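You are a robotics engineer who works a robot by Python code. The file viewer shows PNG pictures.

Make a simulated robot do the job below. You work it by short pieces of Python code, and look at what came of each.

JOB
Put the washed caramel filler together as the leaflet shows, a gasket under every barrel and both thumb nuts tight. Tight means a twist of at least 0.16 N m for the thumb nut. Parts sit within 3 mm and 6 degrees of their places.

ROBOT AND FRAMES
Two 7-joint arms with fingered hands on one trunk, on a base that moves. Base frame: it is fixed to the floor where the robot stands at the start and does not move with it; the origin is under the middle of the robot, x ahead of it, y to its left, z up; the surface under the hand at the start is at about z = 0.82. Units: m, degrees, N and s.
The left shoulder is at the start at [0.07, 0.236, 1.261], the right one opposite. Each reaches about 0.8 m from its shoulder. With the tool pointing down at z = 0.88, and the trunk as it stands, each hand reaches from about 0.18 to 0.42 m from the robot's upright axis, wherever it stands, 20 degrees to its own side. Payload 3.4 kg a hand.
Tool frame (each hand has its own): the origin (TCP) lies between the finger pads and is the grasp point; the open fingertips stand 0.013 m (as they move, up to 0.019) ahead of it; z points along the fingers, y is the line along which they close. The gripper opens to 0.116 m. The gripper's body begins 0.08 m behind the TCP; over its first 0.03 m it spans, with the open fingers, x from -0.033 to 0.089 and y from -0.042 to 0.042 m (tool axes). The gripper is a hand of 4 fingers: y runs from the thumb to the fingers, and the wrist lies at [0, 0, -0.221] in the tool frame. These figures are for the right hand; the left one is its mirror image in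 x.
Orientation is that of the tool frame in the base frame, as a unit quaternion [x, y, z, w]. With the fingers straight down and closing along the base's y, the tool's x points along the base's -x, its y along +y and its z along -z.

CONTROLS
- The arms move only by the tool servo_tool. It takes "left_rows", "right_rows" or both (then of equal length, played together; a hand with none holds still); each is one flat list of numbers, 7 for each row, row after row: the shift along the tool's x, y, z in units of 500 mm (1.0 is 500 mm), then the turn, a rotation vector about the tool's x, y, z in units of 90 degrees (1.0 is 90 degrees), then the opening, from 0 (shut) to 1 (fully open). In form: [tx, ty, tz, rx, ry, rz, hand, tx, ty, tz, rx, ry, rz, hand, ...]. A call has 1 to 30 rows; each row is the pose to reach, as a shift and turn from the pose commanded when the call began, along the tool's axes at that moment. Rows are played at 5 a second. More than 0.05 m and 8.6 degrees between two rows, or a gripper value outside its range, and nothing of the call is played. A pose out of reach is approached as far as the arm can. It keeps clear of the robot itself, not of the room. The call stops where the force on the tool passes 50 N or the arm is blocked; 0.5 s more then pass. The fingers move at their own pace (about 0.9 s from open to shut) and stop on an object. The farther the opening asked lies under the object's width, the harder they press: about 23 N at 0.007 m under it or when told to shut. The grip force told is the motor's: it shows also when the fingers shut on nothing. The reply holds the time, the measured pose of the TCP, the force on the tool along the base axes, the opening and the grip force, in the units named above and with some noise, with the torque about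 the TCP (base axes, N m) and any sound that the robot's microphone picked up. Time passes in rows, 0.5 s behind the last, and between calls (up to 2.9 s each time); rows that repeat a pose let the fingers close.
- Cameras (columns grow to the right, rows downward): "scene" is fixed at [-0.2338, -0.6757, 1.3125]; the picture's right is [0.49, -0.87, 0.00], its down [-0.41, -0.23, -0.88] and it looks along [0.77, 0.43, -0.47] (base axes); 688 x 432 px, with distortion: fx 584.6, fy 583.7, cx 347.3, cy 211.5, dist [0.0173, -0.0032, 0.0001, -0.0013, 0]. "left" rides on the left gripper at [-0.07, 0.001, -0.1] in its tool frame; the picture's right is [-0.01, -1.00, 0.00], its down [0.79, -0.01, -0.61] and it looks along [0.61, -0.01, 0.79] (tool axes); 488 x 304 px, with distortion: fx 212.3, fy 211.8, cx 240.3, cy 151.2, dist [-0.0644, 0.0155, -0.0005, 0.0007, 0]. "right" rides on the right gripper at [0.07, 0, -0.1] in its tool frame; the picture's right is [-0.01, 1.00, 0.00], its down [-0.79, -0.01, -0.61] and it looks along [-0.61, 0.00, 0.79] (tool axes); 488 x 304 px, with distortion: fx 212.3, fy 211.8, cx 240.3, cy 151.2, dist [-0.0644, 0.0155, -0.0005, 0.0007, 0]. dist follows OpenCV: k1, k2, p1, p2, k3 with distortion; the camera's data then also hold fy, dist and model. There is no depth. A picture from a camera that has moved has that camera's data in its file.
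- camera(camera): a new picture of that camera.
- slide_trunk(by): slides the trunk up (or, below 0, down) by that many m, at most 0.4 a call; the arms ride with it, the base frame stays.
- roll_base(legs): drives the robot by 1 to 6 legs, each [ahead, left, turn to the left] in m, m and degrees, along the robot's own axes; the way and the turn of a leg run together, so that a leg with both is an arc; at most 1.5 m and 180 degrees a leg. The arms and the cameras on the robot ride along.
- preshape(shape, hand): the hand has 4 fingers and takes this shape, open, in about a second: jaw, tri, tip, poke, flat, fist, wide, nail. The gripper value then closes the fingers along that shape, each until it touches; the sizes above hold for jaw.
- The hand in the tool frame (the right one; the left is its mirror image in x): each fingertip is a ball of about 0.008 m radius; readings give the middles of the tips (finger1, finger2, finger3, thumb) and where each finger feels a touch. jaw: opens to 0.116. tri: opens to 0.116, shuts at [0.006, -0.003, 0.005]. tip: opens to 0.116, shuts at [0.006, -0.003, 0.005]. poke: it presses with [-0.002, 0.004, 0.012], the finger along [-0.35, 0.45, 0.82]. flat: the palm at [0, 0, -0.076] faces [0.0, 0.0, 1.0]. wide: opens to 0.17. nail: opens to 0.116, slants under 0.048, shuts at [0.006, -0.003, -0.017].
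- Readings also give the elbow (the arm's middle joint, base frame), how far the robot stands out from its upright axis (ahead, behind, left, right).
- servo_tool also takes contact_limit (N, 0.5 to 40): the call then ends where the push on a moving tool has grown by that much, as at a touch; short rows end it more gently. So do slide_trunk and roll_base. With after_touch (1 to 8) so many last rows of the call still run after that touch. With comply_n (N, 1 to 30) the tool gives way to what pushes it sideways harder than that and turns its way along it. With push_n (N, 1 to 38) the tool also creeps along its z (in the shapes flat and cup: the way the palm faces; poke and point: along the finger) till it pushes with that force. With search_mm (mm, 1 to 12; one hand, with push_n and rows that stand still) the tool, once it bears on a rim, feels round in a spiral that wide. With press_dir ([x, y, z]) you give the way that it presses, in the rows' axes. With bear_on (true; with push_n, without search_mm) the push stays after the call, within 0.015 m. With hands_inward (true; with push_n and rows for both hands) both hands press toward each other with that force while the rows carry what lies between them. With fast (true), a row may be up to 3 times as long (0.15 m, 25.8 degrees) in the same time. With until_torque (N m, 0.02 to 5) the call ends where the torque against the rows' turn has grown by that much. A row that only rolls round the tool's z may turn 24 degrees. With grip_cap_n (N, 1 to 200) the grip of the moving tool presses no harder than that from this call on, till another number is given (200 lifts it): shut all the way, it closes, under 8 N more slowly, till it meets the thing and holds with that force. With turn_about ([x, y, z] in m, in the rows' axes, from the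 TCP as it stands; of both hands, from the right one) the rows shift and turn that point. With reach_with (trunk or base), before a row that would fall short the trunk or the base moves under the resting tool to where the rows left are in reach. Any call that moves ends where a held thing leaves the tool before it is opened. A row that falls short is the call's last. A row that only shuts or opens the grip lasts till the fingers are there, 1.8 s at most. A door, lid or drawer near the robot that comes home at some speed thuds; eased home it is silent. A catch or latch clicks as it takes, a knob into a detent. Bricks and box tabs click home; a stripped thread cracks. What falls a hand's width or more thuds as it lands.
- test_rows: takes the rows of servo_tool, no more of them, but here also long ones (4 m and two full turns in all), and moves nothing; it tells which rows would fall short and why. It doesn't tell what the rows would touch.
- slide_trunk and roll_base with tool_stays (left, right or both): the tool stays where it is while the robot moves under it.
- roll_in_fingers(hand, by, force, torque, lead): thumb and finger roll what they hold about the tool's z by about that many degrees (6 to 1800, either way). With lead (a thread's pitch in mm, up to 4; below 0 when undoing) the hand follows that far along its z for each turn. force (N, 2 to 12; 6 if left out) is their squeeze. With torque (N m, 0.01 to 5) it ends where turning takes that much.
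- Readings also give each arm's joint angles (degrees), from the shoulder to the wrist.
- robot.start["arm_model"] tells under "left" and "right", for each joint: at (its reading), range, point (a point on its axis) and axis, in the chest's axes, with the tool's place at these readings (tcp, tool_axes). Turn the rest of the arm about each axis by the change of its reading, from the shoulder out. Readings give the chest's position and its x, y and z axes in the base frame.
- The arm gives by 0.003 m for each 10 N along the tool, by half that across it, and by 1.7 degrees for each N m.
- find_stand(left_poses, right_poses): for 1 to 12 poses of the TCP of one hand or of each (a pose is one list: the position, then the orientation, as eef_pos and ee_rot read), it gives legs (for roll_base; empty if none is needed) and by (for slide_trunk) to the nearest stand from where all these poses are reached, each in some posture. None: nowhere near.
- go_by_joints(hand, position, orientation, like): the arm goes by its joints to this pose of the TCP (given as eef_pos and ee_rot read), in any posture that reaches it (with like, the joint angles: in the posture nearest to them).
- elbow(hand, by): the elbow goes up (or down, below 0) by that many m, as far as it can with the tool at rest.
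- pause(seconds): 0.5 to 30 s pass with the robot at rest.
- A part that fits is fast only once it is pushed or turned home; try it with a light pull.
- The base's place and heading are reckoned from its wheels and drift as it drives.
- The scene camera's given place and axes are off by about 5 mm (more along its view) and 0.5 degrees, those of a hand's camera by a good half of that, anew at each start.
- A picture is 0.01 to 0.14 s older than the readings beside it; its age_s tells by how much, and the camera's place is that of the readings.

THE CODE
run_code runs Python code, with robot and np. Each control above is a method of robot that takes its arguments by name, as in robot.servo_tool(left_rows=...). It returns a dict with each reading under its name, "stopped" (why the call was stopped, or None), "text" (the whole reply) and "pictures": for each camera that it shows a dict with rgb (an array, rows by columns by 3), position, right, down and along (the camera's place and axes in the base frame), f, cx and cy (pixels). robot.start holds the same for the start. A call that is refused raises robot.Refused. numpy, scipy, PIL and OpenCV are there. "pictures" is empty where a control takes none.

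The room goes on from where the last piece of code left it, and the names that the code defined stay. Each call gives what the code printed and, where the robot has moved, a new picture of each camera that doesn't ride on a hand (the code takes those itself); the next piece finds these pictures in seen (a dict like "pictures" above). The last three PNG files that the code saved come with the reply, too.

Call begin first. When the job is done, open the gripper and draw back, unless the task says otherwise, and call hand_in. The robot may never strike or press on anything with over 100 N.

Request:
begin()

```text
The code runs in /workdir/runs/start0.
t: 0.0
left_eef_pos: [0.4562, -0.0628, 1.0885]
left_ee_rot: [0.0, 1.0, 0.0, 0.0]
left_contact_force: [0.6, 0.1, 0.0]
left_moment: [0.04, -0.02, -0.03]
left_grip_width: 0.1158
left_finger_force: 0.0
left_shape: jaw
left_fingertips: [[-0.0189, 0.0659, 0.0046], [0.0181, 0.0656, 0.0051], [0.0191, -0.0659, 0.0051], [-0.0186, -0.0663, 0.0051]]
left_joint angles: [94.4, 3.0, -86.4, 77.0, -86.7, 94.7, -15.7]
left_elbow: [0.3432, 0.22, 1.2847]
right_eef_pos: [0.3883, -0.4388, 1.1625]
right_ee_rot: [-0.001, 1.0, -0.001, 0.0]
right_contact_force: [-0.3, -0.4, -0.9]
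right_moment: [0.01, -0.04, 0.04]
right_grip_width: 0.116
right_finger_force: 0.1
right_shape: jaw
right_fingertips: [[0.0194, 0.0666, 0.0042], [-0.0193, 0.0659, 0.0047], [-0.0186, -0.0663, 0.0049], [0.0189, -0.0662, 0.0053]]
right_joint angles: [51.0, 83.9, -26.2, 105.9, 93.1, -115.0, -69.6]
right_elbow: [0.1196, -0.5058, 1.2581]
trunk travel left (down, up): [-0.768, 0.172]
robot x, y, heading: [0.0047, 0.0011, -0.0]
stands out: [0.552, 0.263, 0.292, 0.571]
chest position: [0.0025, -0.0027, 1.262]
chest axes: [[1.0, 0.0, -0.0025], [0.0, 1.0, 0.0018], [0.0025, -0.0018, 1.0]]
at 0 s; pictures: scene
```

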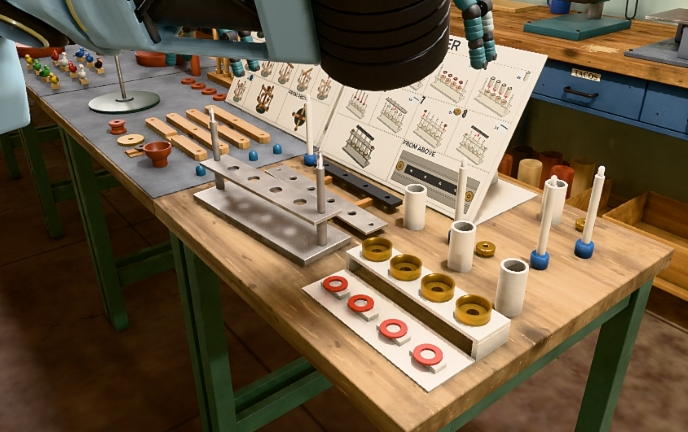

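```python
from PIL import Image
import cv2, json
print(robot.start.keys())
print(robot.start['arm_model'])
def save(p,name,scale=2):
    im=Image.fromarray(p['rgb']); im=im.resize((im.width*scale,im.height*scale),Image.LANCZOS); im.save(name)
for c in ['left','right','scene']:
    r=robot.camera(camera=c)
    p=r['pictures'][c]
    print({k:v for k,v in p.items() if k!='rgb'})
    save(p,c+'.png')
print(r['text'])
```

```text
dict_keys(['stopped', 'text', 't', 'left_eef_pos', 'left_ee_rot', 'left_contact_force', 'left_moment', 'left_grip_width', 'left_finger_force', 'left_shape', 'left_fingertips', 'left_joint angles', 'left_elbow', 'right_eef_pos', 'right_ee_rot', 'right_contact_force', 'right_moment', 'right_grip_width', 'right_finger_force', 'right_shape', 'right_fingertips', 'right_joint angles', 'right_elbow', 'trunk travel left (down, up)', 'robot x, y, heading', 'stands out', 'chest position', 'chest axes', 'pictures', 'arm_model'])
{'left': {'at': [94.37, 3.03, -86.38, 77.05, -86.69, 94.65, -15.71], 'range': [[-66.0, 170.0], [-23.0, 147.0], [-147.0, 147.0], [2.0, 144.0], [-164.0, 164.0], [-115.0, 115.0], [-172.0, 172.0]], 'point': [[0.0668, 0.1715, -0.0001], [0.0668, 0.2384, -0.0002], [0.1485, 0.2427, 0.0063], [0.3404, 0.2243, 0.0233], [0.3941, 0.139, 0.0333], [0.4497, -0.0589, 0.0508], [0.45, -0.0591, -0.0042]], 'axis': [[0.0, -1.0, 0.0018], [-0.0788, 0.0018, 0.9969], [-0.9955, -0.053, -0.0786], [0.082, -0.0648, -0.9945], [-0.2695, 0.9593, -0.0848], [0.9626, 0.2708, 0.0036], [-0.0045, 0.0026, 1.0]], 'slides': [False, False, False, False, False, False, False], 'tcp': [0.4507, -0.0595, -0.1706], 'tool_axes': [[-1.0, 0.0, -0.0045], [0.0, 1.0, -0.0026], [0.0045, -0.0026, -1.0]]}, 'right': {'at': [50.98, 83.88, -26.15, 105.89, 93.12, -115.02, -69.56], 'range': [[-66.0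, 170.0], [-23.0, 147.0], [-147.0, 147.0], [2.0, 144.0], [-164.0, 164.0], [-115.0, 115.0], [-172.0, 172.0]], 'point': [[0.0668, -0.1669, 0.0006], [0.0668, -0.2338, 0.0007], [0.0736, -0.3154, -0.0047], [0.1154, -0.5044, -0.005], [0.2071, -0.5005, 0.0379], [0.382, -0.4349, 0.1256], [0.3822, -0.435, 0.0707]], 'axis': [[0.0, -1.0, 0.0018], [-0.6276, -0.0014, -0.7785], [0.083, -0.9944, -0.0651], [-0.4182, -0.0941, 0.9035], [0.8473, 0.3181, 0.4254], [0.3498, -0.9368, 0.004], [0.0039, -0.0028, -1.0]], 'slides': [False, False, False, False, False, False, False], 'tcp': [0.3828, -0.4355, -0.0958], 'tool_axes': [[-1.0, -0.0006, -0.0039], [-0.0006, 1.0, -0.0028], [0.0039, -0.0028, -1.0]]}}
{'position': array([ 0.5266, -0.0634,  1.1865]), 'right': array([ 0.0087, -1.    , -0.0012]), 'down': array([-0.7946, -0.0076,  0.6072]), 'along': array([-0.6071, -0.0043, -0.7946]), 'f': 212.3, 'cx': 240.3, 'cy': 151.2, 'fy': 211.8, 'dist': array([-0.0644,  0.0155, -0.0005,  0.0007,  0.    ]), 'model': 'radial', 'age_s': 0.018}
{'position': array([ 0.3191, -0.4394,  1.2615]), 'right': array([0.0083, 1.    , 0.0013]), 'down': array([ 0.7952, -0.0074,  0.6063]), 'along': array([ 0.6063, -0.004 , -0.7952]), 'f': 212.3, 'cx': 240.3, 'cy': 151.2, 'fy': 211.8, 'dist': array([-0.0644,  0.0155, -0.0005,  0.0007,  0.    ]), 'model': 'radial', 'age_s': 0.04}
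{'position': array([-0.2338, -0.6757,  1.3125]), 'right': array([ 0.4853, -0.8744,  0.    ]), 'down': array([-0.4112, -0.2282, -0.8825]), 'along': array([ 0.7717,  0.4282, -0.4703]), 'f': 584.6, 'cx': 347.3, 'cy': 211.5, 'fy': 583.7, 'dist': array([ 0.0173, -0.0032,  0.0001, -0.0013,  0.    ]), 'model': 'radial', 'age_s': 0.043}
taken
at 0 s; pictures: left.png, right.png, scene.png
```

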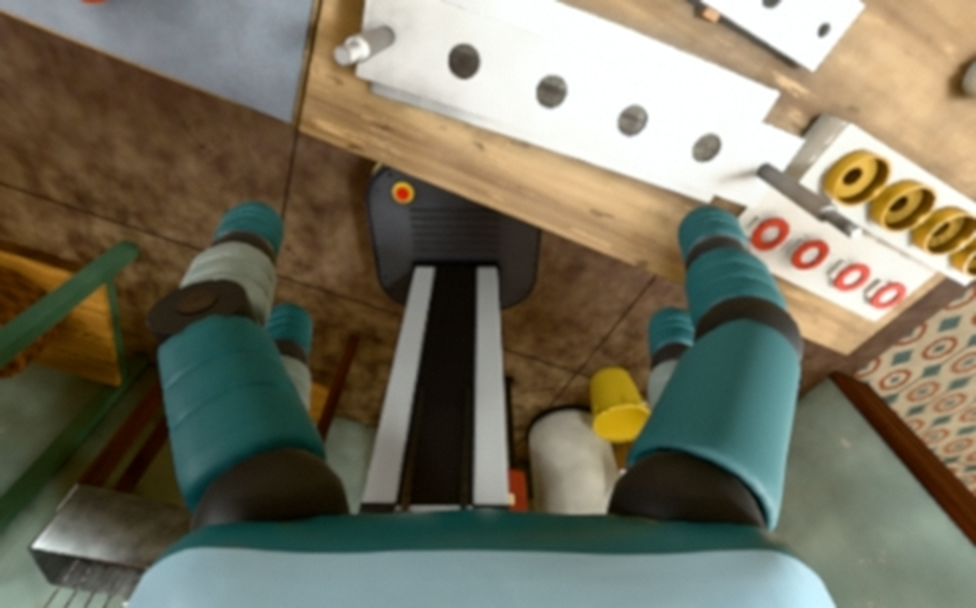

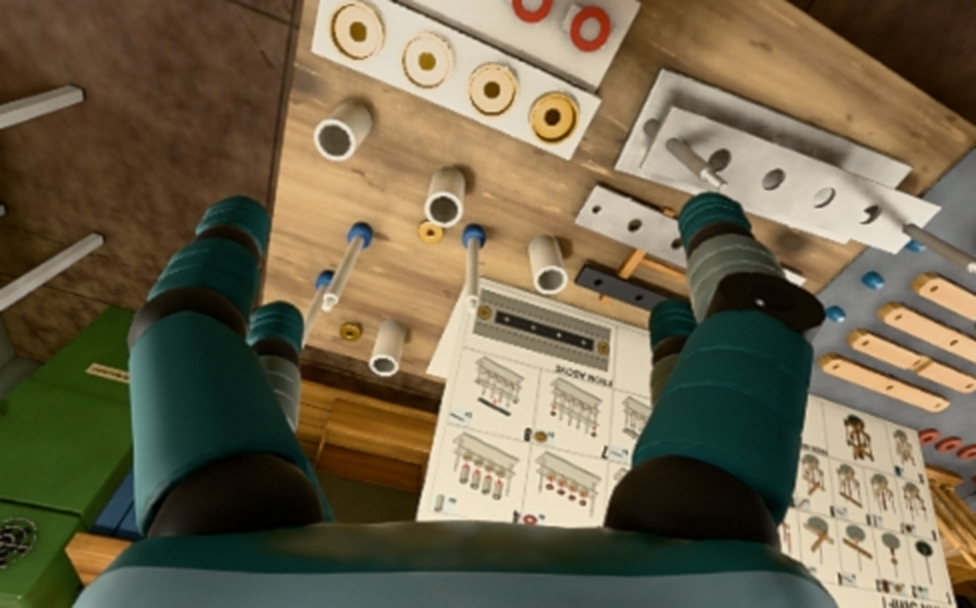

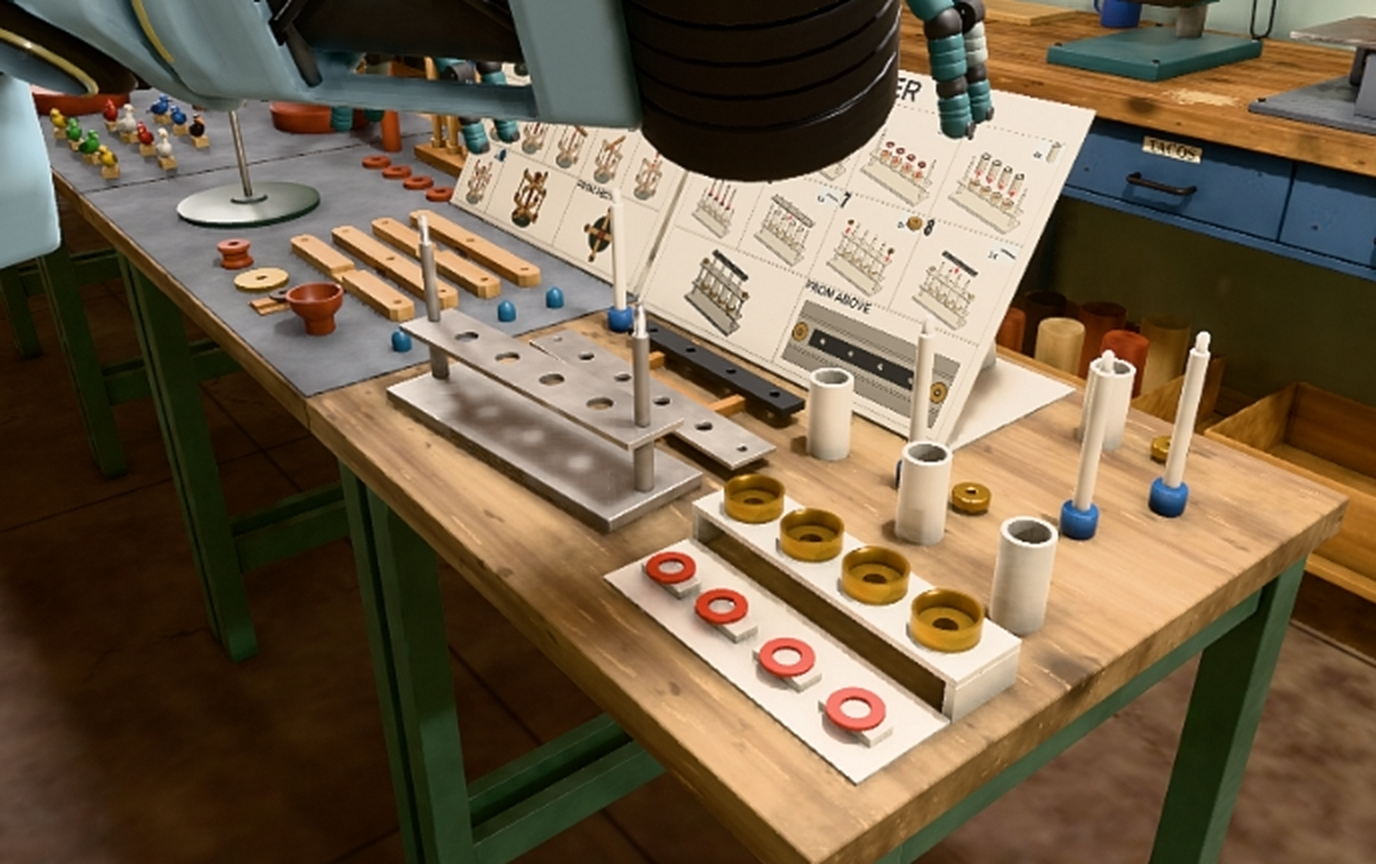

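```python
from scipy.spatial.transform import Rotation as Rot, Slerp
np.set_printoptions(precision=4,suppress=True,linewidth=160)
def Kof(p): return np.array([[p['f'],0,p['cx']],[0,p.get('fy',p['f']),p['cy']],[0,0,1.]])
def Rc(p):
    M=np.array([p['right'],p['down'],p['along']]).T
    u,s,vt=np.linalg.svd(M); return u@vt
def ray(p,u,v):
    x=cv2.undistortPointsIter(np.array([[[u,v]]],float),Kof(p),np.array(p['dist']),None,None,(cv2.TERM_CRITERIA_COUNT|cv2.TERM_CRITERIA_EPS,50,1e-10))[0,0]
    d=Rc(p)@np.array([x[0],x[1],1.]); return np.array(p['position']),d/np.linalg.norm(d)
def onz(p,u,v,z):
    o,d=ray(p,u,v); return o+d*(z-o[2])/d[2]
def proj(p,X):
    X=np.atleast_2d(np.array(X,float)); Y=(X-p['position'])@Rc(p)
    uv,_=cv2.projectPoints(Y,np.zeros(3),np.zeros(3),Kof(p),np.array(p['dist'])); return uv[:,0,:]
def tri(obs):
    A=np.zeros((3,3));b=np.zeros(3);rs=[]
    for p,u,v in obs:
        o,d=ray(p,u,v);M=np.eye(3)-np.outer(d,d);A+=M;b+=M@o;rs.append((o,M))
    X=np.linalg.solve(A,b); return X,[round(float(np.linalg.norm(M@(X-o))),4) for o,M in rs]
P={}
for c in ['left','right','scene']:
    P[c+'0']=robot.camera(camera=c)['pictures'][c]
s=P['scene0']; r0=P['right0']
def h(x): return (x-0.5)/2
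pairs={'gask4':((855,709),(532,3)),'noz1':((754,490),(553,117)),'noz2':((811,526),(493,88)),'noz3':((875,566),(428,60)),'noz4':((947,610),(357,30)),
'barA':((831,378),(550,280)),'barB':((926,453),(443,210)),'barC':((1028,532),(335,141)),'barD':((1112,368),(383,366)),'nut1':((971,492),(430,233)),'nut2':((1163,443),(350,331)),
'postR':((641,308),(725,185)),'plA':((1108,352),(329,306)),'plB':((928,318),(473,306)),'holeR':((599,403),(719,160))}
for k,(a,b) in pairs.items():
    print(k,*tri([(s,h(a[0]),h(a[1])),(r0,h(b[0]),h(b[1]))]))
for k,a in {'tabcornerNear':(863,880),'tabcornerR':(1346,497),'tabL':(305,398),'leafBL':(635,300),'leafBR':(945,455),'plungL':(620,330)}.items():
    print(k,onz(s,h(a[0]),h(a[1]),0.82))
print(robot.start['text'][-600:])
```

```text
gask4 [ 0.3406 -0.4328  0.7724] [0.0438, 0.0438]
noz1 [ 0.4077 -0.3735  0.8815] [0.0054, 0.0054]
noz2 [ 0.385  -0.4261  0.8813] [0.004, 0.004]
noz3 [ 0.3642 -0.4791  0.8797] [0.0029, 0.0029]
noz4 [ 0.3424 -0.5332  0.8792] [0.0022, 0.0022]
barA [ 0.56   -0.366   0.9044] [0.0054, 0.0054]
barB [ 0.483  -0.4712  0.9028] [0.0044, 0.0044]
barC [ 0.4208 -0.5597  0.8997] [0.0031, 0.0031]
barD [ 0.6796 -0.5565  0.9083] [0.0021, 0.0021]
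nut1 [ 0.5353 -0.4931  0.8488] [0.0036, 0.0036]
nut2 [ 0.6691 -0.6065  0.8572] [0.0018, 0.0018]
postR [ 0.4254 -0.2708  0.9919] [0.0048, 0.0048]
plA [ 0.5351 -0.5692  0.9815] [0.0005, 0.0005]
plB [ 0.533  -0.4455  0.983 ] [0.0024, 0.0024]
holeR [ 0.4395 -0.2241  0.8971] [0.007, 0.007]
tabcornerNear [ 0.1779 -0.5464  0.82  ]
tabcornerR [ 0.7175 -0.7426  0.82  ]
tabL [0.4423 0.1148 0.82  ]
leafBL [ 0.7986 -0.026   0.82  ]
leafBR [ 0.6277 -0.4413  0.82  ]
plungL [ 0.7194 -0.0563  0.82  ]
-0.3, -0.4, -0.9]
right_moment: [0.01, -0.04, 0.04]
right_grip_width: 0.116
right_finger_force: 0.1
right_shape: jaw
right_fingertips: [[0.0194, 0.0666, 0.0042], [-0.0193, 0.0659, 0.0047], [-0.0186, -0.0663, 0.0049], [0.0189, -0.0662, 0.0053]]
right_joint angles: [51.0, 83.9, -26.2, 105.9, 93.1, -115.0, -69.6]
right_elbow: [0.1196, -0.5058, 1.2581]
trunk travel left (down, up): [-0.768, 0.172]
robot x, y, heading: [0.0047, 0.0011, -0.0]
stands out: [0.552, 0.263, 0.292, 0.571]
chest position: [0.0025, -0.0027, 1.262]
chest axes: [[1.0, 0.0, -0.0025], [0.0, 1.0, 0.0018], [0.0025, -0.0018, 1.0]]
at 0 s; pictures: none, as the robot has not moved
```

```python
S=dict(robot.start)
OPEN={'left':1.0,'right':1.0}
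def upd(r):
    for k,v in r.items():
        if k not in('pictures',): S[k]=v
    return r
def pos(h): return np.array(S[h+'_eef_pos'],float)
def rot(h): return Rot.from_quat(S[h+'_ee_rot'])
def brief(h):
    R=rot(h).as_matrix()
    print(h,'t',S['t'],'p',pos(h),'yaw %.1f'%np.degrees(np.arctan2(-R[1,0],-R[0,0])),'z',R[:,2],'F',S[h+'_contact_force'],'M',S[h+'_moment'],'w',S[h+'_grip_width'],'ff',S[h+'_finger_force'],'stop',S['stopped'])
def down(yaw,pitch=0,roll=0):
    # yaw about base z; pitch>0 tilts fingers toward yaw-forward direction
    return Rot.from_euler('z',yaw,degrees=True)*Rot.from_euler('y',-pitch,degrees=True)*Rot.from_euler('x',roll,degrees=True)*Rot.from_quat([0,1,0,0])
def mkrows(h,way,step=0.03,astep=7.0,p0=None,R0=None):
    # way: list of (pos,R,open)
    p0=pos(h) if p0 is None else p0; R0=rot(h) if R0 is None else R0
    rows=[];pc,Rcur,oc=p0,R0,OPEN[h]
    for p,R,o in way:
        p=pc if p is None else np.array(p,float); R=Rcur if R is None else R; o=oc if o is None else o
        dr=(Rcur.inv()*R).as_rotvec()
        n=max(1,int(np.ceil(np.linalg.norm(p-pc)/step-1e-6)),int(np.ceil(np.degrees(np.linalg.norm(dr))/astep-1e-6)))
        for i in range(1,n+1):
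            f=i/n; pi=pc+(p-pc)*f; Ri=Rcur*Rot.from_rotvec(dr*f)
            rows.append(list(R0.inv().apply(pi-p0)/0.5)+list((R0.inv()*Ri).as_rotvec()/(np.pi/2))+[float(o)])
        pc,Rcur,oc=p,R,o
    return rows,oc
def flat(rows): return [float(x) for r in rows for x in r]
def test(h,p,R=None):
    rows,_=mkrows(h,[(p,R,None)],step=0.08,astep=15)
    r=robot.test_rows(**{h+'_rows':flat(rows)}); print(r['text']); return r
def go(h,p=None,R=None,o=None,step=0.03,astep=7.0,hold=0,v=True,**kw):
    while True:
        rows,oc=mkrows(h,[(p,R,o)],step,astep)
        rows+= [rows[-1]]*hold
        part=rows[:30]
        r=upd(robot.servo_tool(**{h+'_rows':flat(part)},**kw)); OPEN[h]=oc
        if len(rows)-hold<=30 or r['stopped']: break
    if v: brief(h)
    extra(r)
    return r
def extra(r):
    ls=[l for l in r['text'].split('\n') if not any(l.startswith(k) for k in ('t:','left_eef','left_ee_','left_contact','left_moment','left_grip','left_finger_f','left_shape','left_fingertips','left_joint','left_elbow','right_eef','right_ee_','right_contact','right_moment','right_grip','right_finger_f','right_shape','right_fingertips','right_joint','right_elbow','trunk travel','robot x','stands out','chest ','at '))]
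    if ls: print('  >>',' | '.join(ls))
def cam(c,name=None,scale=2,show=True):
    p=robot.camera(camera=c)['pictures'][c]
    if name: P[name]=p
    if show: save(p,(name or c)+'.png',scale)
    return p
def crop(p,box,name,scale=4):
    im=Image.fromarray(p['rgb']).crop(box); im.resize((im.width*scale,im.height*scale),Image.BICUBIC).save(name)
YAW=-21.8
test('right',[0.50,-0.33,1.16],down(YAW,20))
test('right',[0.55,-0.28,1.12],down(YAW,20))
test('left',[0.40,0.2,1.15],down(0))
```

```text
every row is in reach
right fingertips at the last pose, as now bent (base frame): [[0.509, -0.263, 1.149], [0.542, -0.276, 1.162], [0.493, -0.398, 1.162], [0.46, -0.385, 1.149]]
every row is in reach
right fingertips at the last pose, as now bent (base frame): [[0.559, -0.213, 1.109], [0.592, -0.226, 1.122], [0.543, -0.348, 1.122], [0.51, -0.335, 1.109]]
every row is in reach
left fingertips at the last pose, as now bent (base frame): [[0.418, 0.267, 1.145], [0.38, 0.267, 1.145], [0.38, 0.135, 1.145], [0.418, 0.135, 1.145]]
at 0 s; pictures: scene
```

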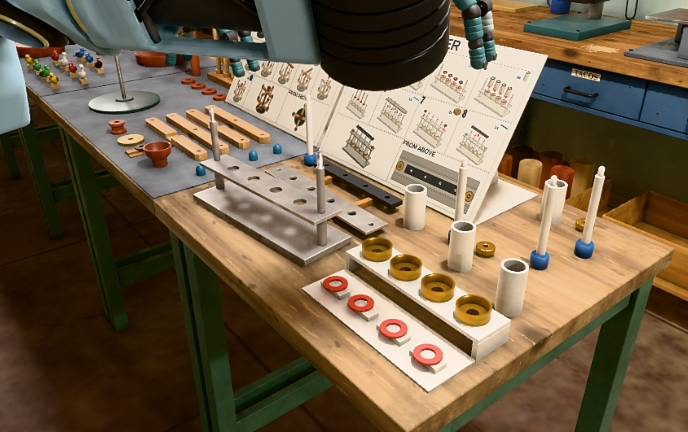

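```python
go('left',[0.38,0.22,1.16],down(0))
go('right',[0.52,-0.22,1.14],down(YAW,25))
p=cam('right','leaf1',show=False)
Image.fromarray(p['rgb'][::-1,::-1]).resize((488*3,304*3),Image.LANCZOS).save('leaf1.png')
print(S['right_joint angles'],S['right_elbow'])
```

```text
left t 3.5 p [0.3787 0.2194 1.1598] yaw -0.0 z [-0.002  0.    -1.   ] F [0.3, 0.3, -0.2] M [-0.02, 0.02, 0.03] w 0.1158 ff 0.1 stop None
  >> left joints allow a turn about the tool's z of: [140.0, -200.0]
right t 6.4 p [ 0.5185 -0.2195  1.1424] yaw -21.7 z [ 0.3932 -0.1569 -0.906 ] F [0.2, -0.3, -0.5] M [0.0, 0.0, 0.03] w 0.116 ff 0.1 stop None
  >> right joints allow a turn about the tool's z of: [190.0, -160.0]
[80.1, 48.2, -63.2, 111.8, 65.0, -105.9, -14.3] [0.2718, -0.4226, 1.2384]
at 6 s; pictures: scene, leaf1.png
```

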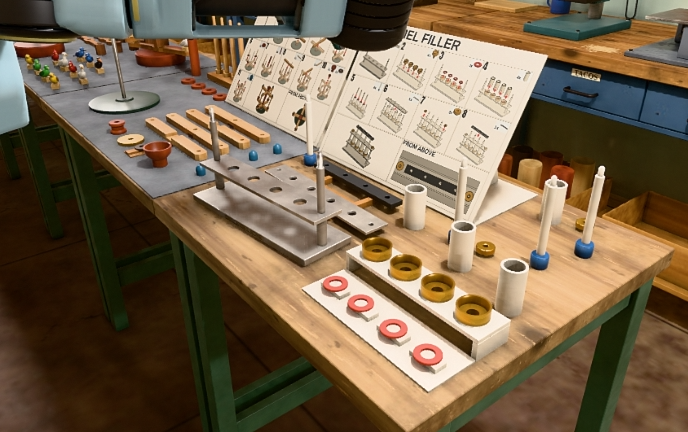

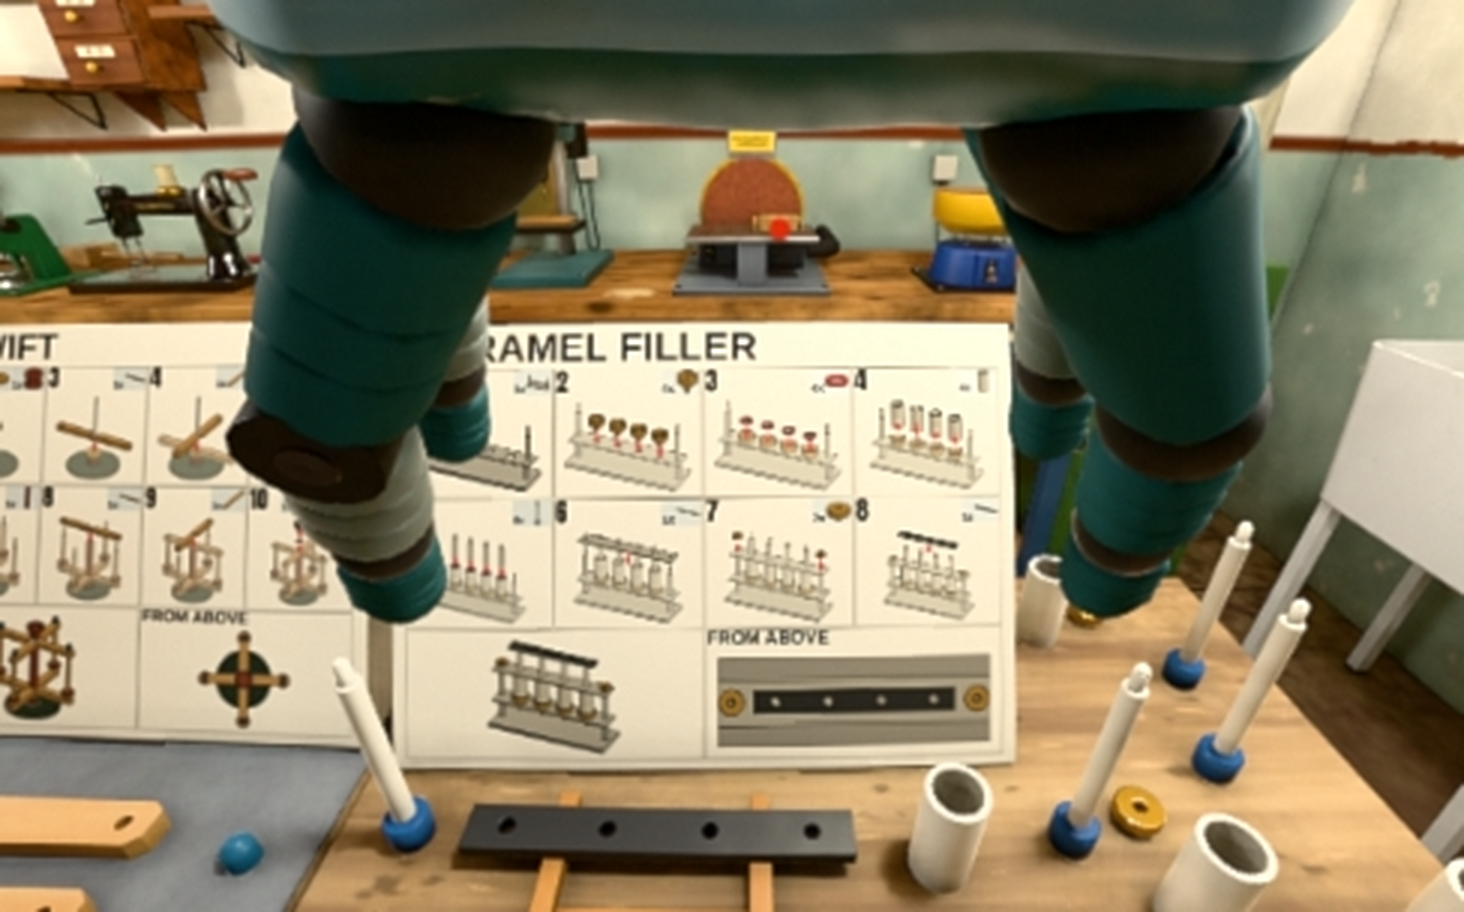

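```python
def fl(x,y,sc=3): return (487-(x-(sc-1)/2)/sc,303-(y-(sc-1)/2)/sc)
l=P['leaf1']
TR,e=tri([(s,547.5,55),(l,*fl(1008,324))]);print(TR,e)
BR,e=tri([(s,472,228),(l,*fl(1015,763))]);print(BR,e)
BL,e=tri([(s,317,150),(l,*fl(395,768))]);print(BL,e)
print(tri([(s,308,95),(l,*fl(342,662))]))
print(tri([(s,601,166.5),(l,*fl(1245,525))]))
print(tri([(s,554,176),(l,*fl(1301,602))]))
print(tri([(s,464,159),(l,*fl(1143,667))]))
```

```text
[ 0.7351 -0.499   1.0914] [0.0044, 0.0044]
[ 0.602  -0.4477  0.8328] [0.0004, 0.0004]
[ 0.7311 -0.0714  0.8535] [0.0032, 0.0032]
(array([ 0.6817, -0.0852,  0.9863]), [0.0029, 0.0029])
(array([ 0.6102, -0.6191,  0.9747]), [0.0027, 0.0027])
(array([ 0.5464, -0.5676,  0.9748]), [0.0018, 0.0018])
(array([ 0.5477, -0.4391,  0.9752]), [0.0, 0.0])
at 6 s; pictures: none, as the robot has not moved
```

```python
V=np.array([np.cos(np.radians(YAW)),np.sin(np.radians(YAW)),0]);U=np.array([-V[1],V[0],0]);Z=np.array([0,0,1.])
def T(v,u,z): return V*v+U*u+Z*z
def iT(p): return np.array([p@V,p@U,p[2]])
print(iT(TR),iT(BR),iT(BL))
CAMO={'right':np.array([0.07,0,-0.1]),'left':np.array([-0.07,0.001,-0.1])}
CAMA={'right':np.array([-0.607,0,0.795]),'left':np.array([0.607,0,0.795])}
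def lookpose(h,tgt,dist,R): return tgt-R.apply(CAMA[h])*dist-R.apply(CAMO[h])
Rl=down(YAW,24)
for u in (-0.09,0.11):
    q=lookpose('right',T(0.822,u,1.01),0.21,Rl);print(q,iT(q));test('right',q,Rl)
```

```text
[ 0.8679 -0.1903  1.0914] [ 0.7252 -0.1921  0.8328] [0.7054 0.2052 0.8535]
[ 0.6558 -0.3592  1.0478] [ 0.7423 -0.09    1.0478]
every row is in reach
right fingertips at the last pose, as now bent (base frame): [[0.667, -0.292, 1.034], [0.699, -0.305, 1.049], [0.649, -0.428, 1.049], [0.617, -0.415, 1.034]]
[ 0.73   -0.1735  1.0478] [0.7423 0.11   1.0478]
every row is in reach
right fingertips at the last pose, as now bent (base frame): [[0.741, -0.107, 1.034], [0.774, -0.12, 1.049], [0.724, -0.242, 1.049], [0.692, -0.229, 1.034]]
at 6 s; pictures: scene
```

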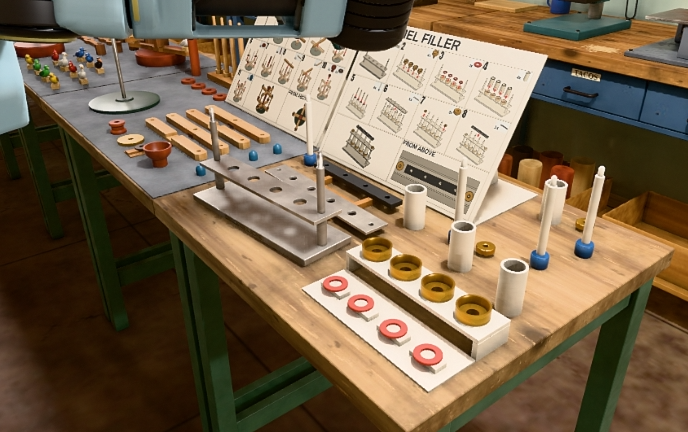

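```python
def camf(c,name,sc=3):
    p=cam(c,name,show=False)
    im=p['rgb'][::-1,::-1] if c=='right' else p['rgb']
    Image.fromarray(im).resize((488*sc,304*sc),Image.LANCZOS).save(name+'.png'); return p
for i,u in enumerate((0.11,-0.09)):
    q=lookpose('right',T(0.822,u,1.01),0.20,Rl)
    go('right',q,Rl,hold=2); camf('right','leafc%d'%i)
```

```text
right t 9.0 p [ 0.7299 -0.1798  1.0452] yaw -21.9 z [ 0.3745 -0.1542 -0.9143] F [-0.3, -0.2, -0.5] M [0.01, -0.02, 0.0] w 0.116 ff 0.0 stop None
  >> right hand out of reach, approached as far as the arm can: row 9 (row 9: the arm is stretched; short by 0.012 m and 0.0 degrees) | right joints allow a turn about the tool's z of: [220.0, -120.0]
right t 11.3 p [ 0.6625 -0.3625  1.0446] yaw -21.8 z [ 0.3794 -0.1508 -0.9129] F [0.6, -1.1, 0.0] M [0.0, 0.0, -0.03] w 0.116 ff 0.1 stop None
  >> left_mean force: [0.23, 0.24, -0.05] | right_mean force: [0.18, -0.26, -0.24] | right joints allow a turn about the tool's z of: [270.0, -120.0]
at 11 s; pictures: scene, leafc0.png, leafc1.png
```

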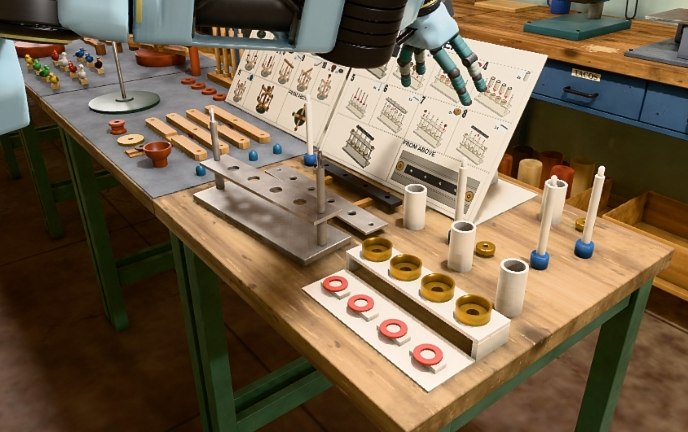

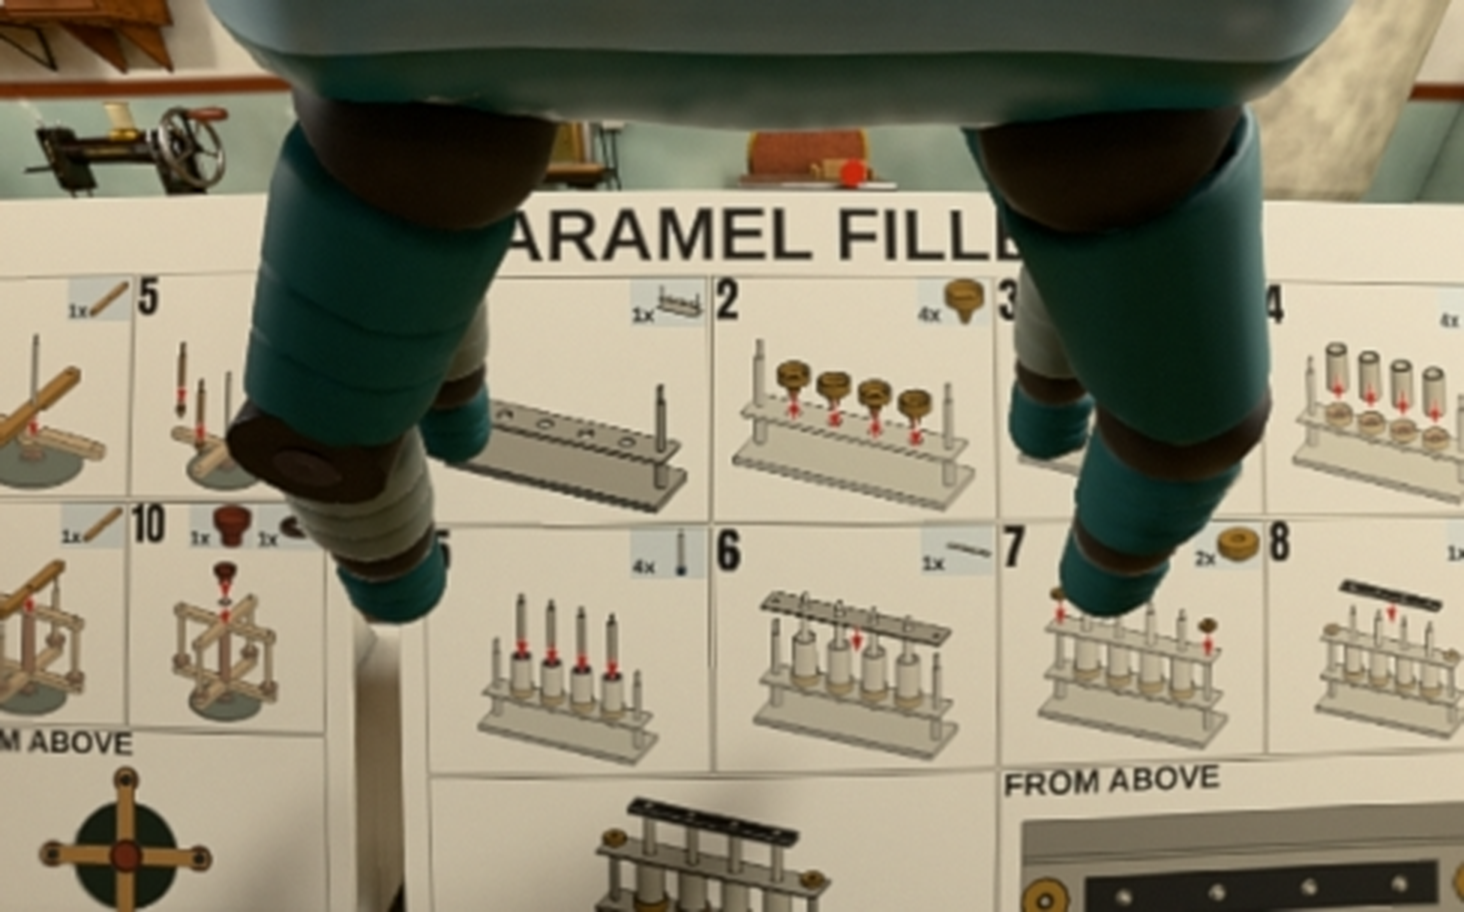

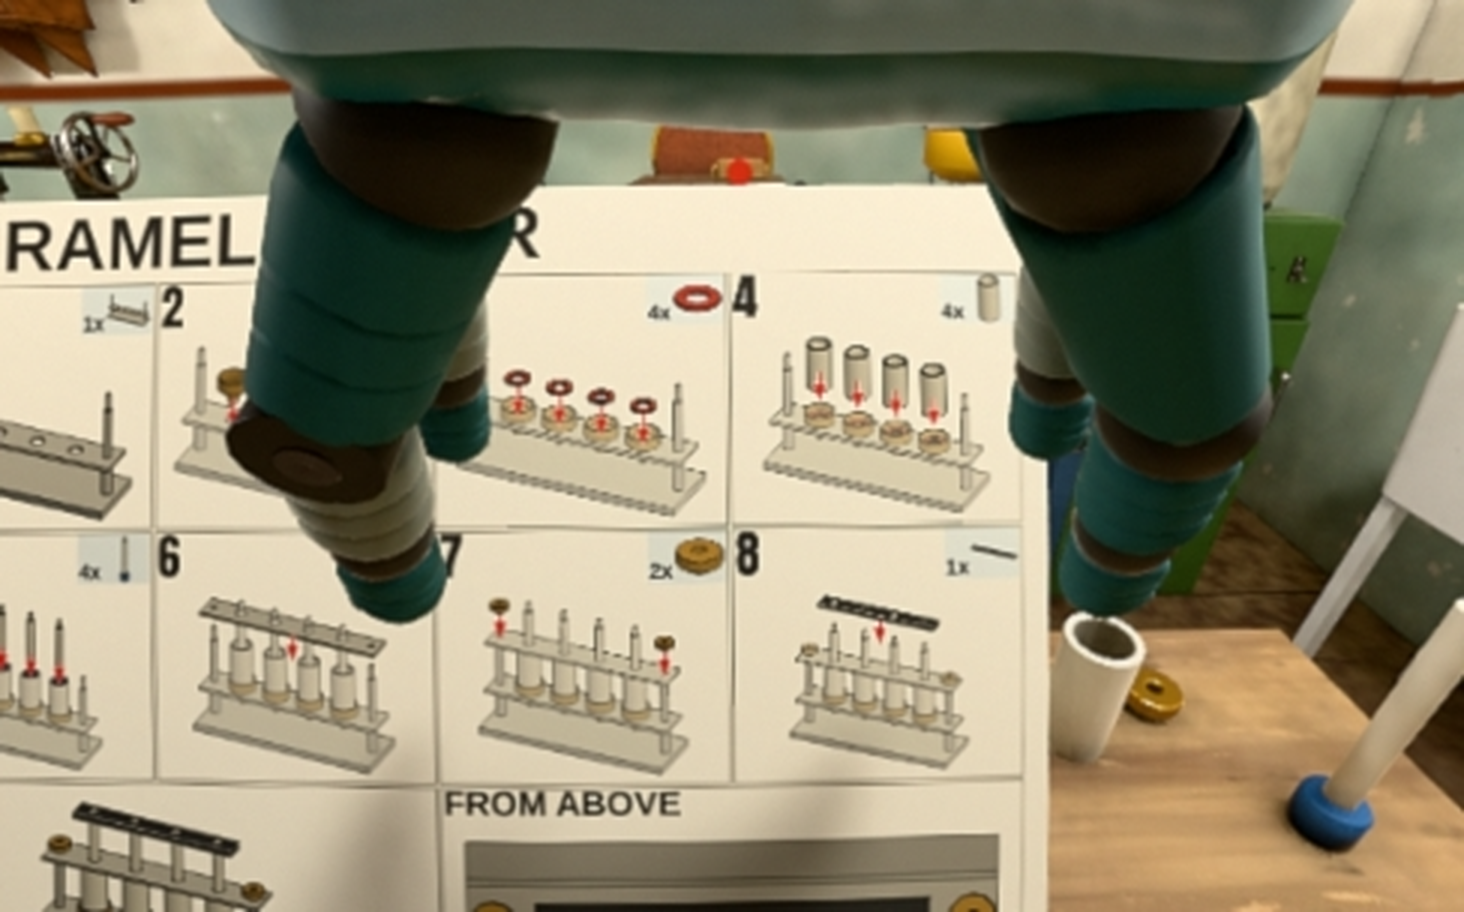

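```python
go('right',T(0.55,-0.2,1.15),down(YAW,10))
go('left',[0.25,0.36,1.10],down(70,-10))
camf('left','body1')
go('left',[0.25,0.36,1.10],down(70,-45))
camf('left','body2')
print(S['stands out'],S['chest position'])
```

```text
right t 14.6 p [ 0.4357 -0.3894  1.1464] yaw -22.0 z [ 0.164  -0.0643 -0.9844] F [-0.2, 0.7, 0.3] M [-0.01, -0.01, 0.04] w 0.116 ff 0.1 stop None
  >> right joints allow a turn about the tool's z of: [210.0, -130.0]
left t 18.2 p [0.2512 0.3611 1.1014] yaw 69.6 z [-0.0532 -0.1608 -0.9856] F [0.4, 0.7, 0.3] M [0.0, 0.03, -0.03] w 0.1158 ff 0.1 stop None
  >> left joints allow a turn about the tool's z of: [180.0, -170.0]
left t 20.1 p [0.2503 0.3597 1.0986] yaw 70.7 z [-0.239  -0.6692 -0.7036] F [-0.2, 0.7, 0.6] M [0.04, 0.0, -0.03] w 0.1158 ff 0.2 stop None
  >> left joints allow a turn about the tool's z of: [170.0, -190.0]
[0.49, 0.263, 0.574, 0.568] [0.0014, 0.0002, 1.2585]
at 20 s; pictures: scene, body1.png, body2.png
```

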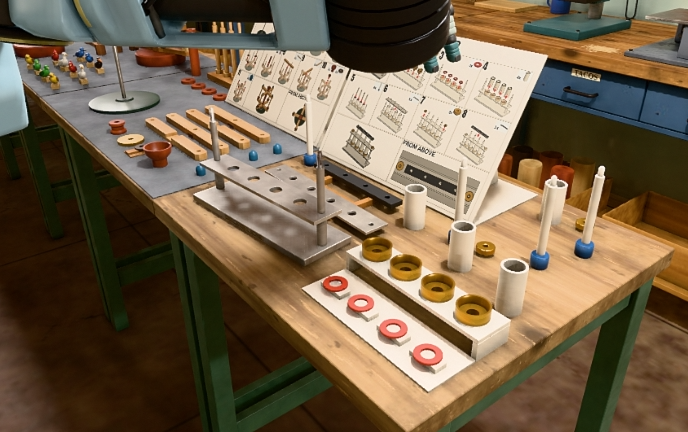

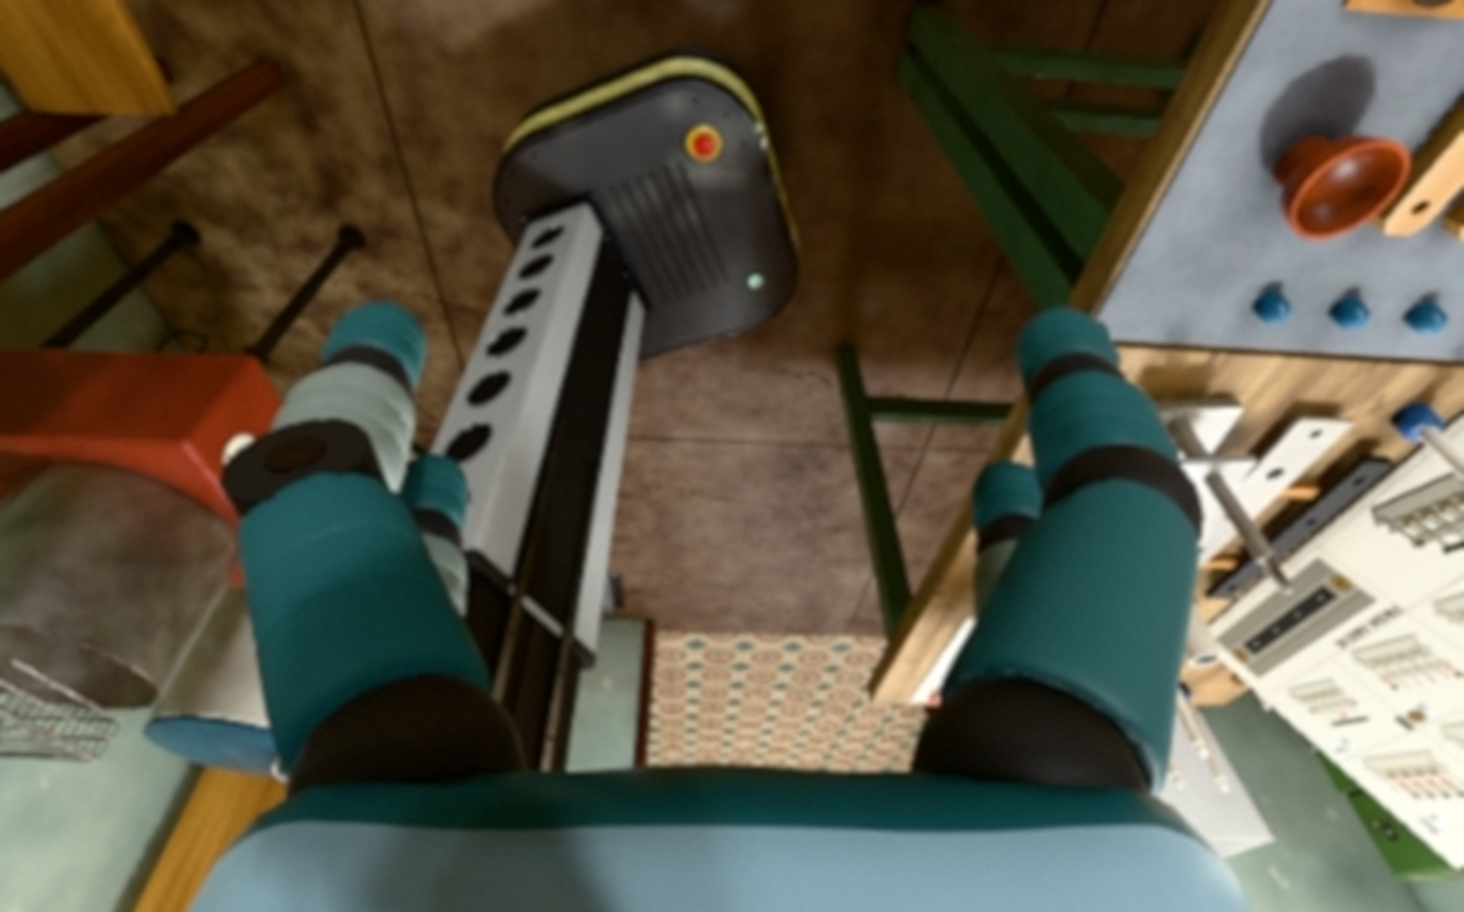

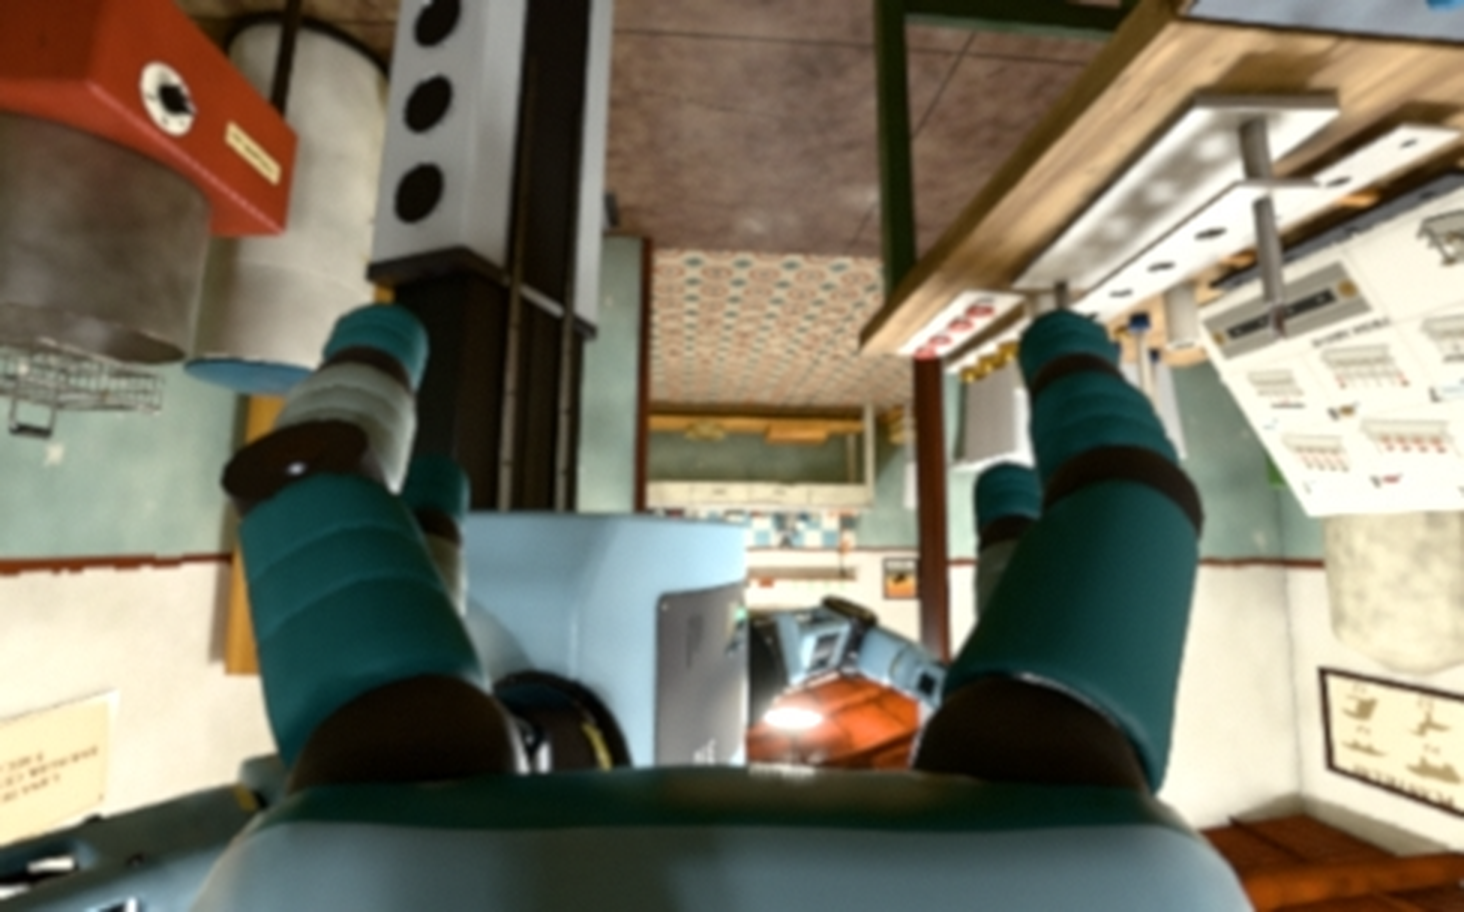

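```python
def nf(x,y,sc=3): return ((x-(sc-1)/2)/sc,(y-(sc-1)/2)/sc)
b1=P['body1'];b2=P['body2'];l0=P['left0']
es,e=tri([(b1,*nf(703,145)),(l0,h(402),h(192))]);print('estop',es,e)
for k,(x,y) in {'c1':(735,62),'c2':(800,250),'c3':(500,160),'c4':(770,320),'c5':(690,52),'c6':(765,120)}.items():
    print(k,onz(b1,*nf(x,y),es[2]-0.03),onz(b1,*nf(x,y),es[2]-0.08))
for k,(x,y) in {'legR':(846,348),'legL':(905,70),'legLL':(915,8)}.items():
    q=onz(b1,*nf(x,y),0);print(k,q,iT(q))
print('chest corner',onz(b2,*nf(745,527),1.12),ray(b2,*nf(745,527)))
print('column',tri([(b1,*nf(592,660)),(b2,*nf(596,335))]))
print('table corner',tri([(b1,*nf(884,702)),(b2,*nf(866,354)),(s,431,440)]))
```

```text
estop [0.1386 0.1158 0.2616] [0.0009, 0.0009]
c1 [0.213  0.1935 0.2316] [0.2095 0.1806 0.1816]
c2 [ 0.2228 -0.1085  0.2316] [ 0.2198 -0.1372  0.1816]
c3 [-0.1585  0.1901  0.2316] [-0.1815  0.177   0.1816]
c4 [ 0.1361 -0.2256  0.2316] [ 0.1286 -0.2604  0.1816]
c5 [0.1607 0.2254 0.2316] [0.1544 0.2142 0.1816]
c6 [0.2288 0.1078 0.2316] [0.2261 0.0904 0.1816]
legR [ 0.2458 -0.5225  0.    ] [ 0.4222 -0.3939  0.    ]
legL [0.4635 0.027  0.    ] [0.4204 0.1972 0.    ]
legLL [0.4926 0.1132 0.    ] [0.4154 0.2881 0.    ]
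chest corner [0.2743 0.4214 1.12  ] (array([0.2899, 0.4722, 1.1208]), array([-0.2927, -0.9561, -0.0151]))
column (array([-0.0234, -0.0502,  0.9275]), [0.0013, 0.0013])
table corner (array([ 0.1837, -0.5462,  0.8192]), [0.0062, 0.0063, 0.0044])
at 20 s; pictures: none, as the robot has not moved
```

```python
go('left',[0.24,0.33,1.14],down(30,0))
go('right',T(0.46,-0.2,1.15),down(YAW,0))
r=upd(robot.roll_base(legs=[[0.145,-0.069,0]]));print(r['text'])
```

```text
left t 22.1 p [0.2416 0.3325 1.1352] yaw 33.9 z [-0.0586 -0.0681 -0.996 ] F [-0.8, -0.6, -0.3] M [0.0, -0.03, 0.0] w 0.1158 ff 0.1 stop None
  >> left hand out of reach, approached as far as the arm can: row 9 (row 9: joint 4 at its end (1 is at the shoulder); short by 0.006 m and 7.0 degrees) | left joints allow a turn about the tool's z of: [160.0, -190.0]
right t 23.9 p [ 0.3544 -0.357   1.1514] yaw -21.5 z [-0.0023 -0.0016 -1.    ] F [-0.5, -1.4, -0.2] M [-0.01, 0.01, 0.05] w 0.116 ff 0.0 stop None
  >> right joints allow a turn about the tool's z of: [200.0, -140.0]
t: 26.1
left_eef_pos: [0.3777, 0.2677, 1.1357]
left_ee_rot: [-0.293, 0.955, -0.024, -0.038]
left_contact_force: [-0.3, 0.0, -0.7]
left_moment: [-0.02, 0.01, 0.02]
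left_grip_width: 0.1158
left_finger_force: 0.0
left_shape: jaw
left_fingertips: [[-0.0189, 0.0659, 0.0046], [0.0181, 0.0656, 0.0051], [0.0191, -0.0659, 0.0051], [-0.0186, -0.0663, 0.0051]]
left_joint angles: [97.3, 108.1, -70.9, 143.4, -64.5, 107.2, -16.3]
left_elbow: [0.1463, 0.4393, 1.2576]
right_eef_pos: [0.4925, -0.4215, 1.1512]
right_ee_rot: [0.186, 0.982, 0.0, 0.0]
right_contact_force: [-0.1, -0.1, 0.5]
right_moment: [0.01, 0.02, 0.03]
right_grip_width: 0.116
right_finger_force: 0.0
right_shape: jaw
right_fingertips: [[0.0194, 0.0666, 0.0042], [-0.0193, 0.0659, 0.0047], [-0.0186, -0.0663, 0.0049], [0.0189, -0.0662, 0.0053]]
right_joint angles: [77.9, 86.9, -54.8, 122.5, 102.3, -109.7, -30.9]
right_elbow: [0.2497, -0.5694, 1.264]
trunk travel left (down, up): [-0.764, 0.176]
robot x, y, heading: [0.1381, -0.0675, -0.0]
stands out: [0.406, 0.263, 0.573, 0.573]
chest position: [0.1386, -0.066, 1.2567]
chest axes: [[1.0, 0.0007, -0.0002], [-0.0007, 1.0, -0.0002], [0.0002, 0.0002, 1.0]]
at 26 s; pictures: scene
```

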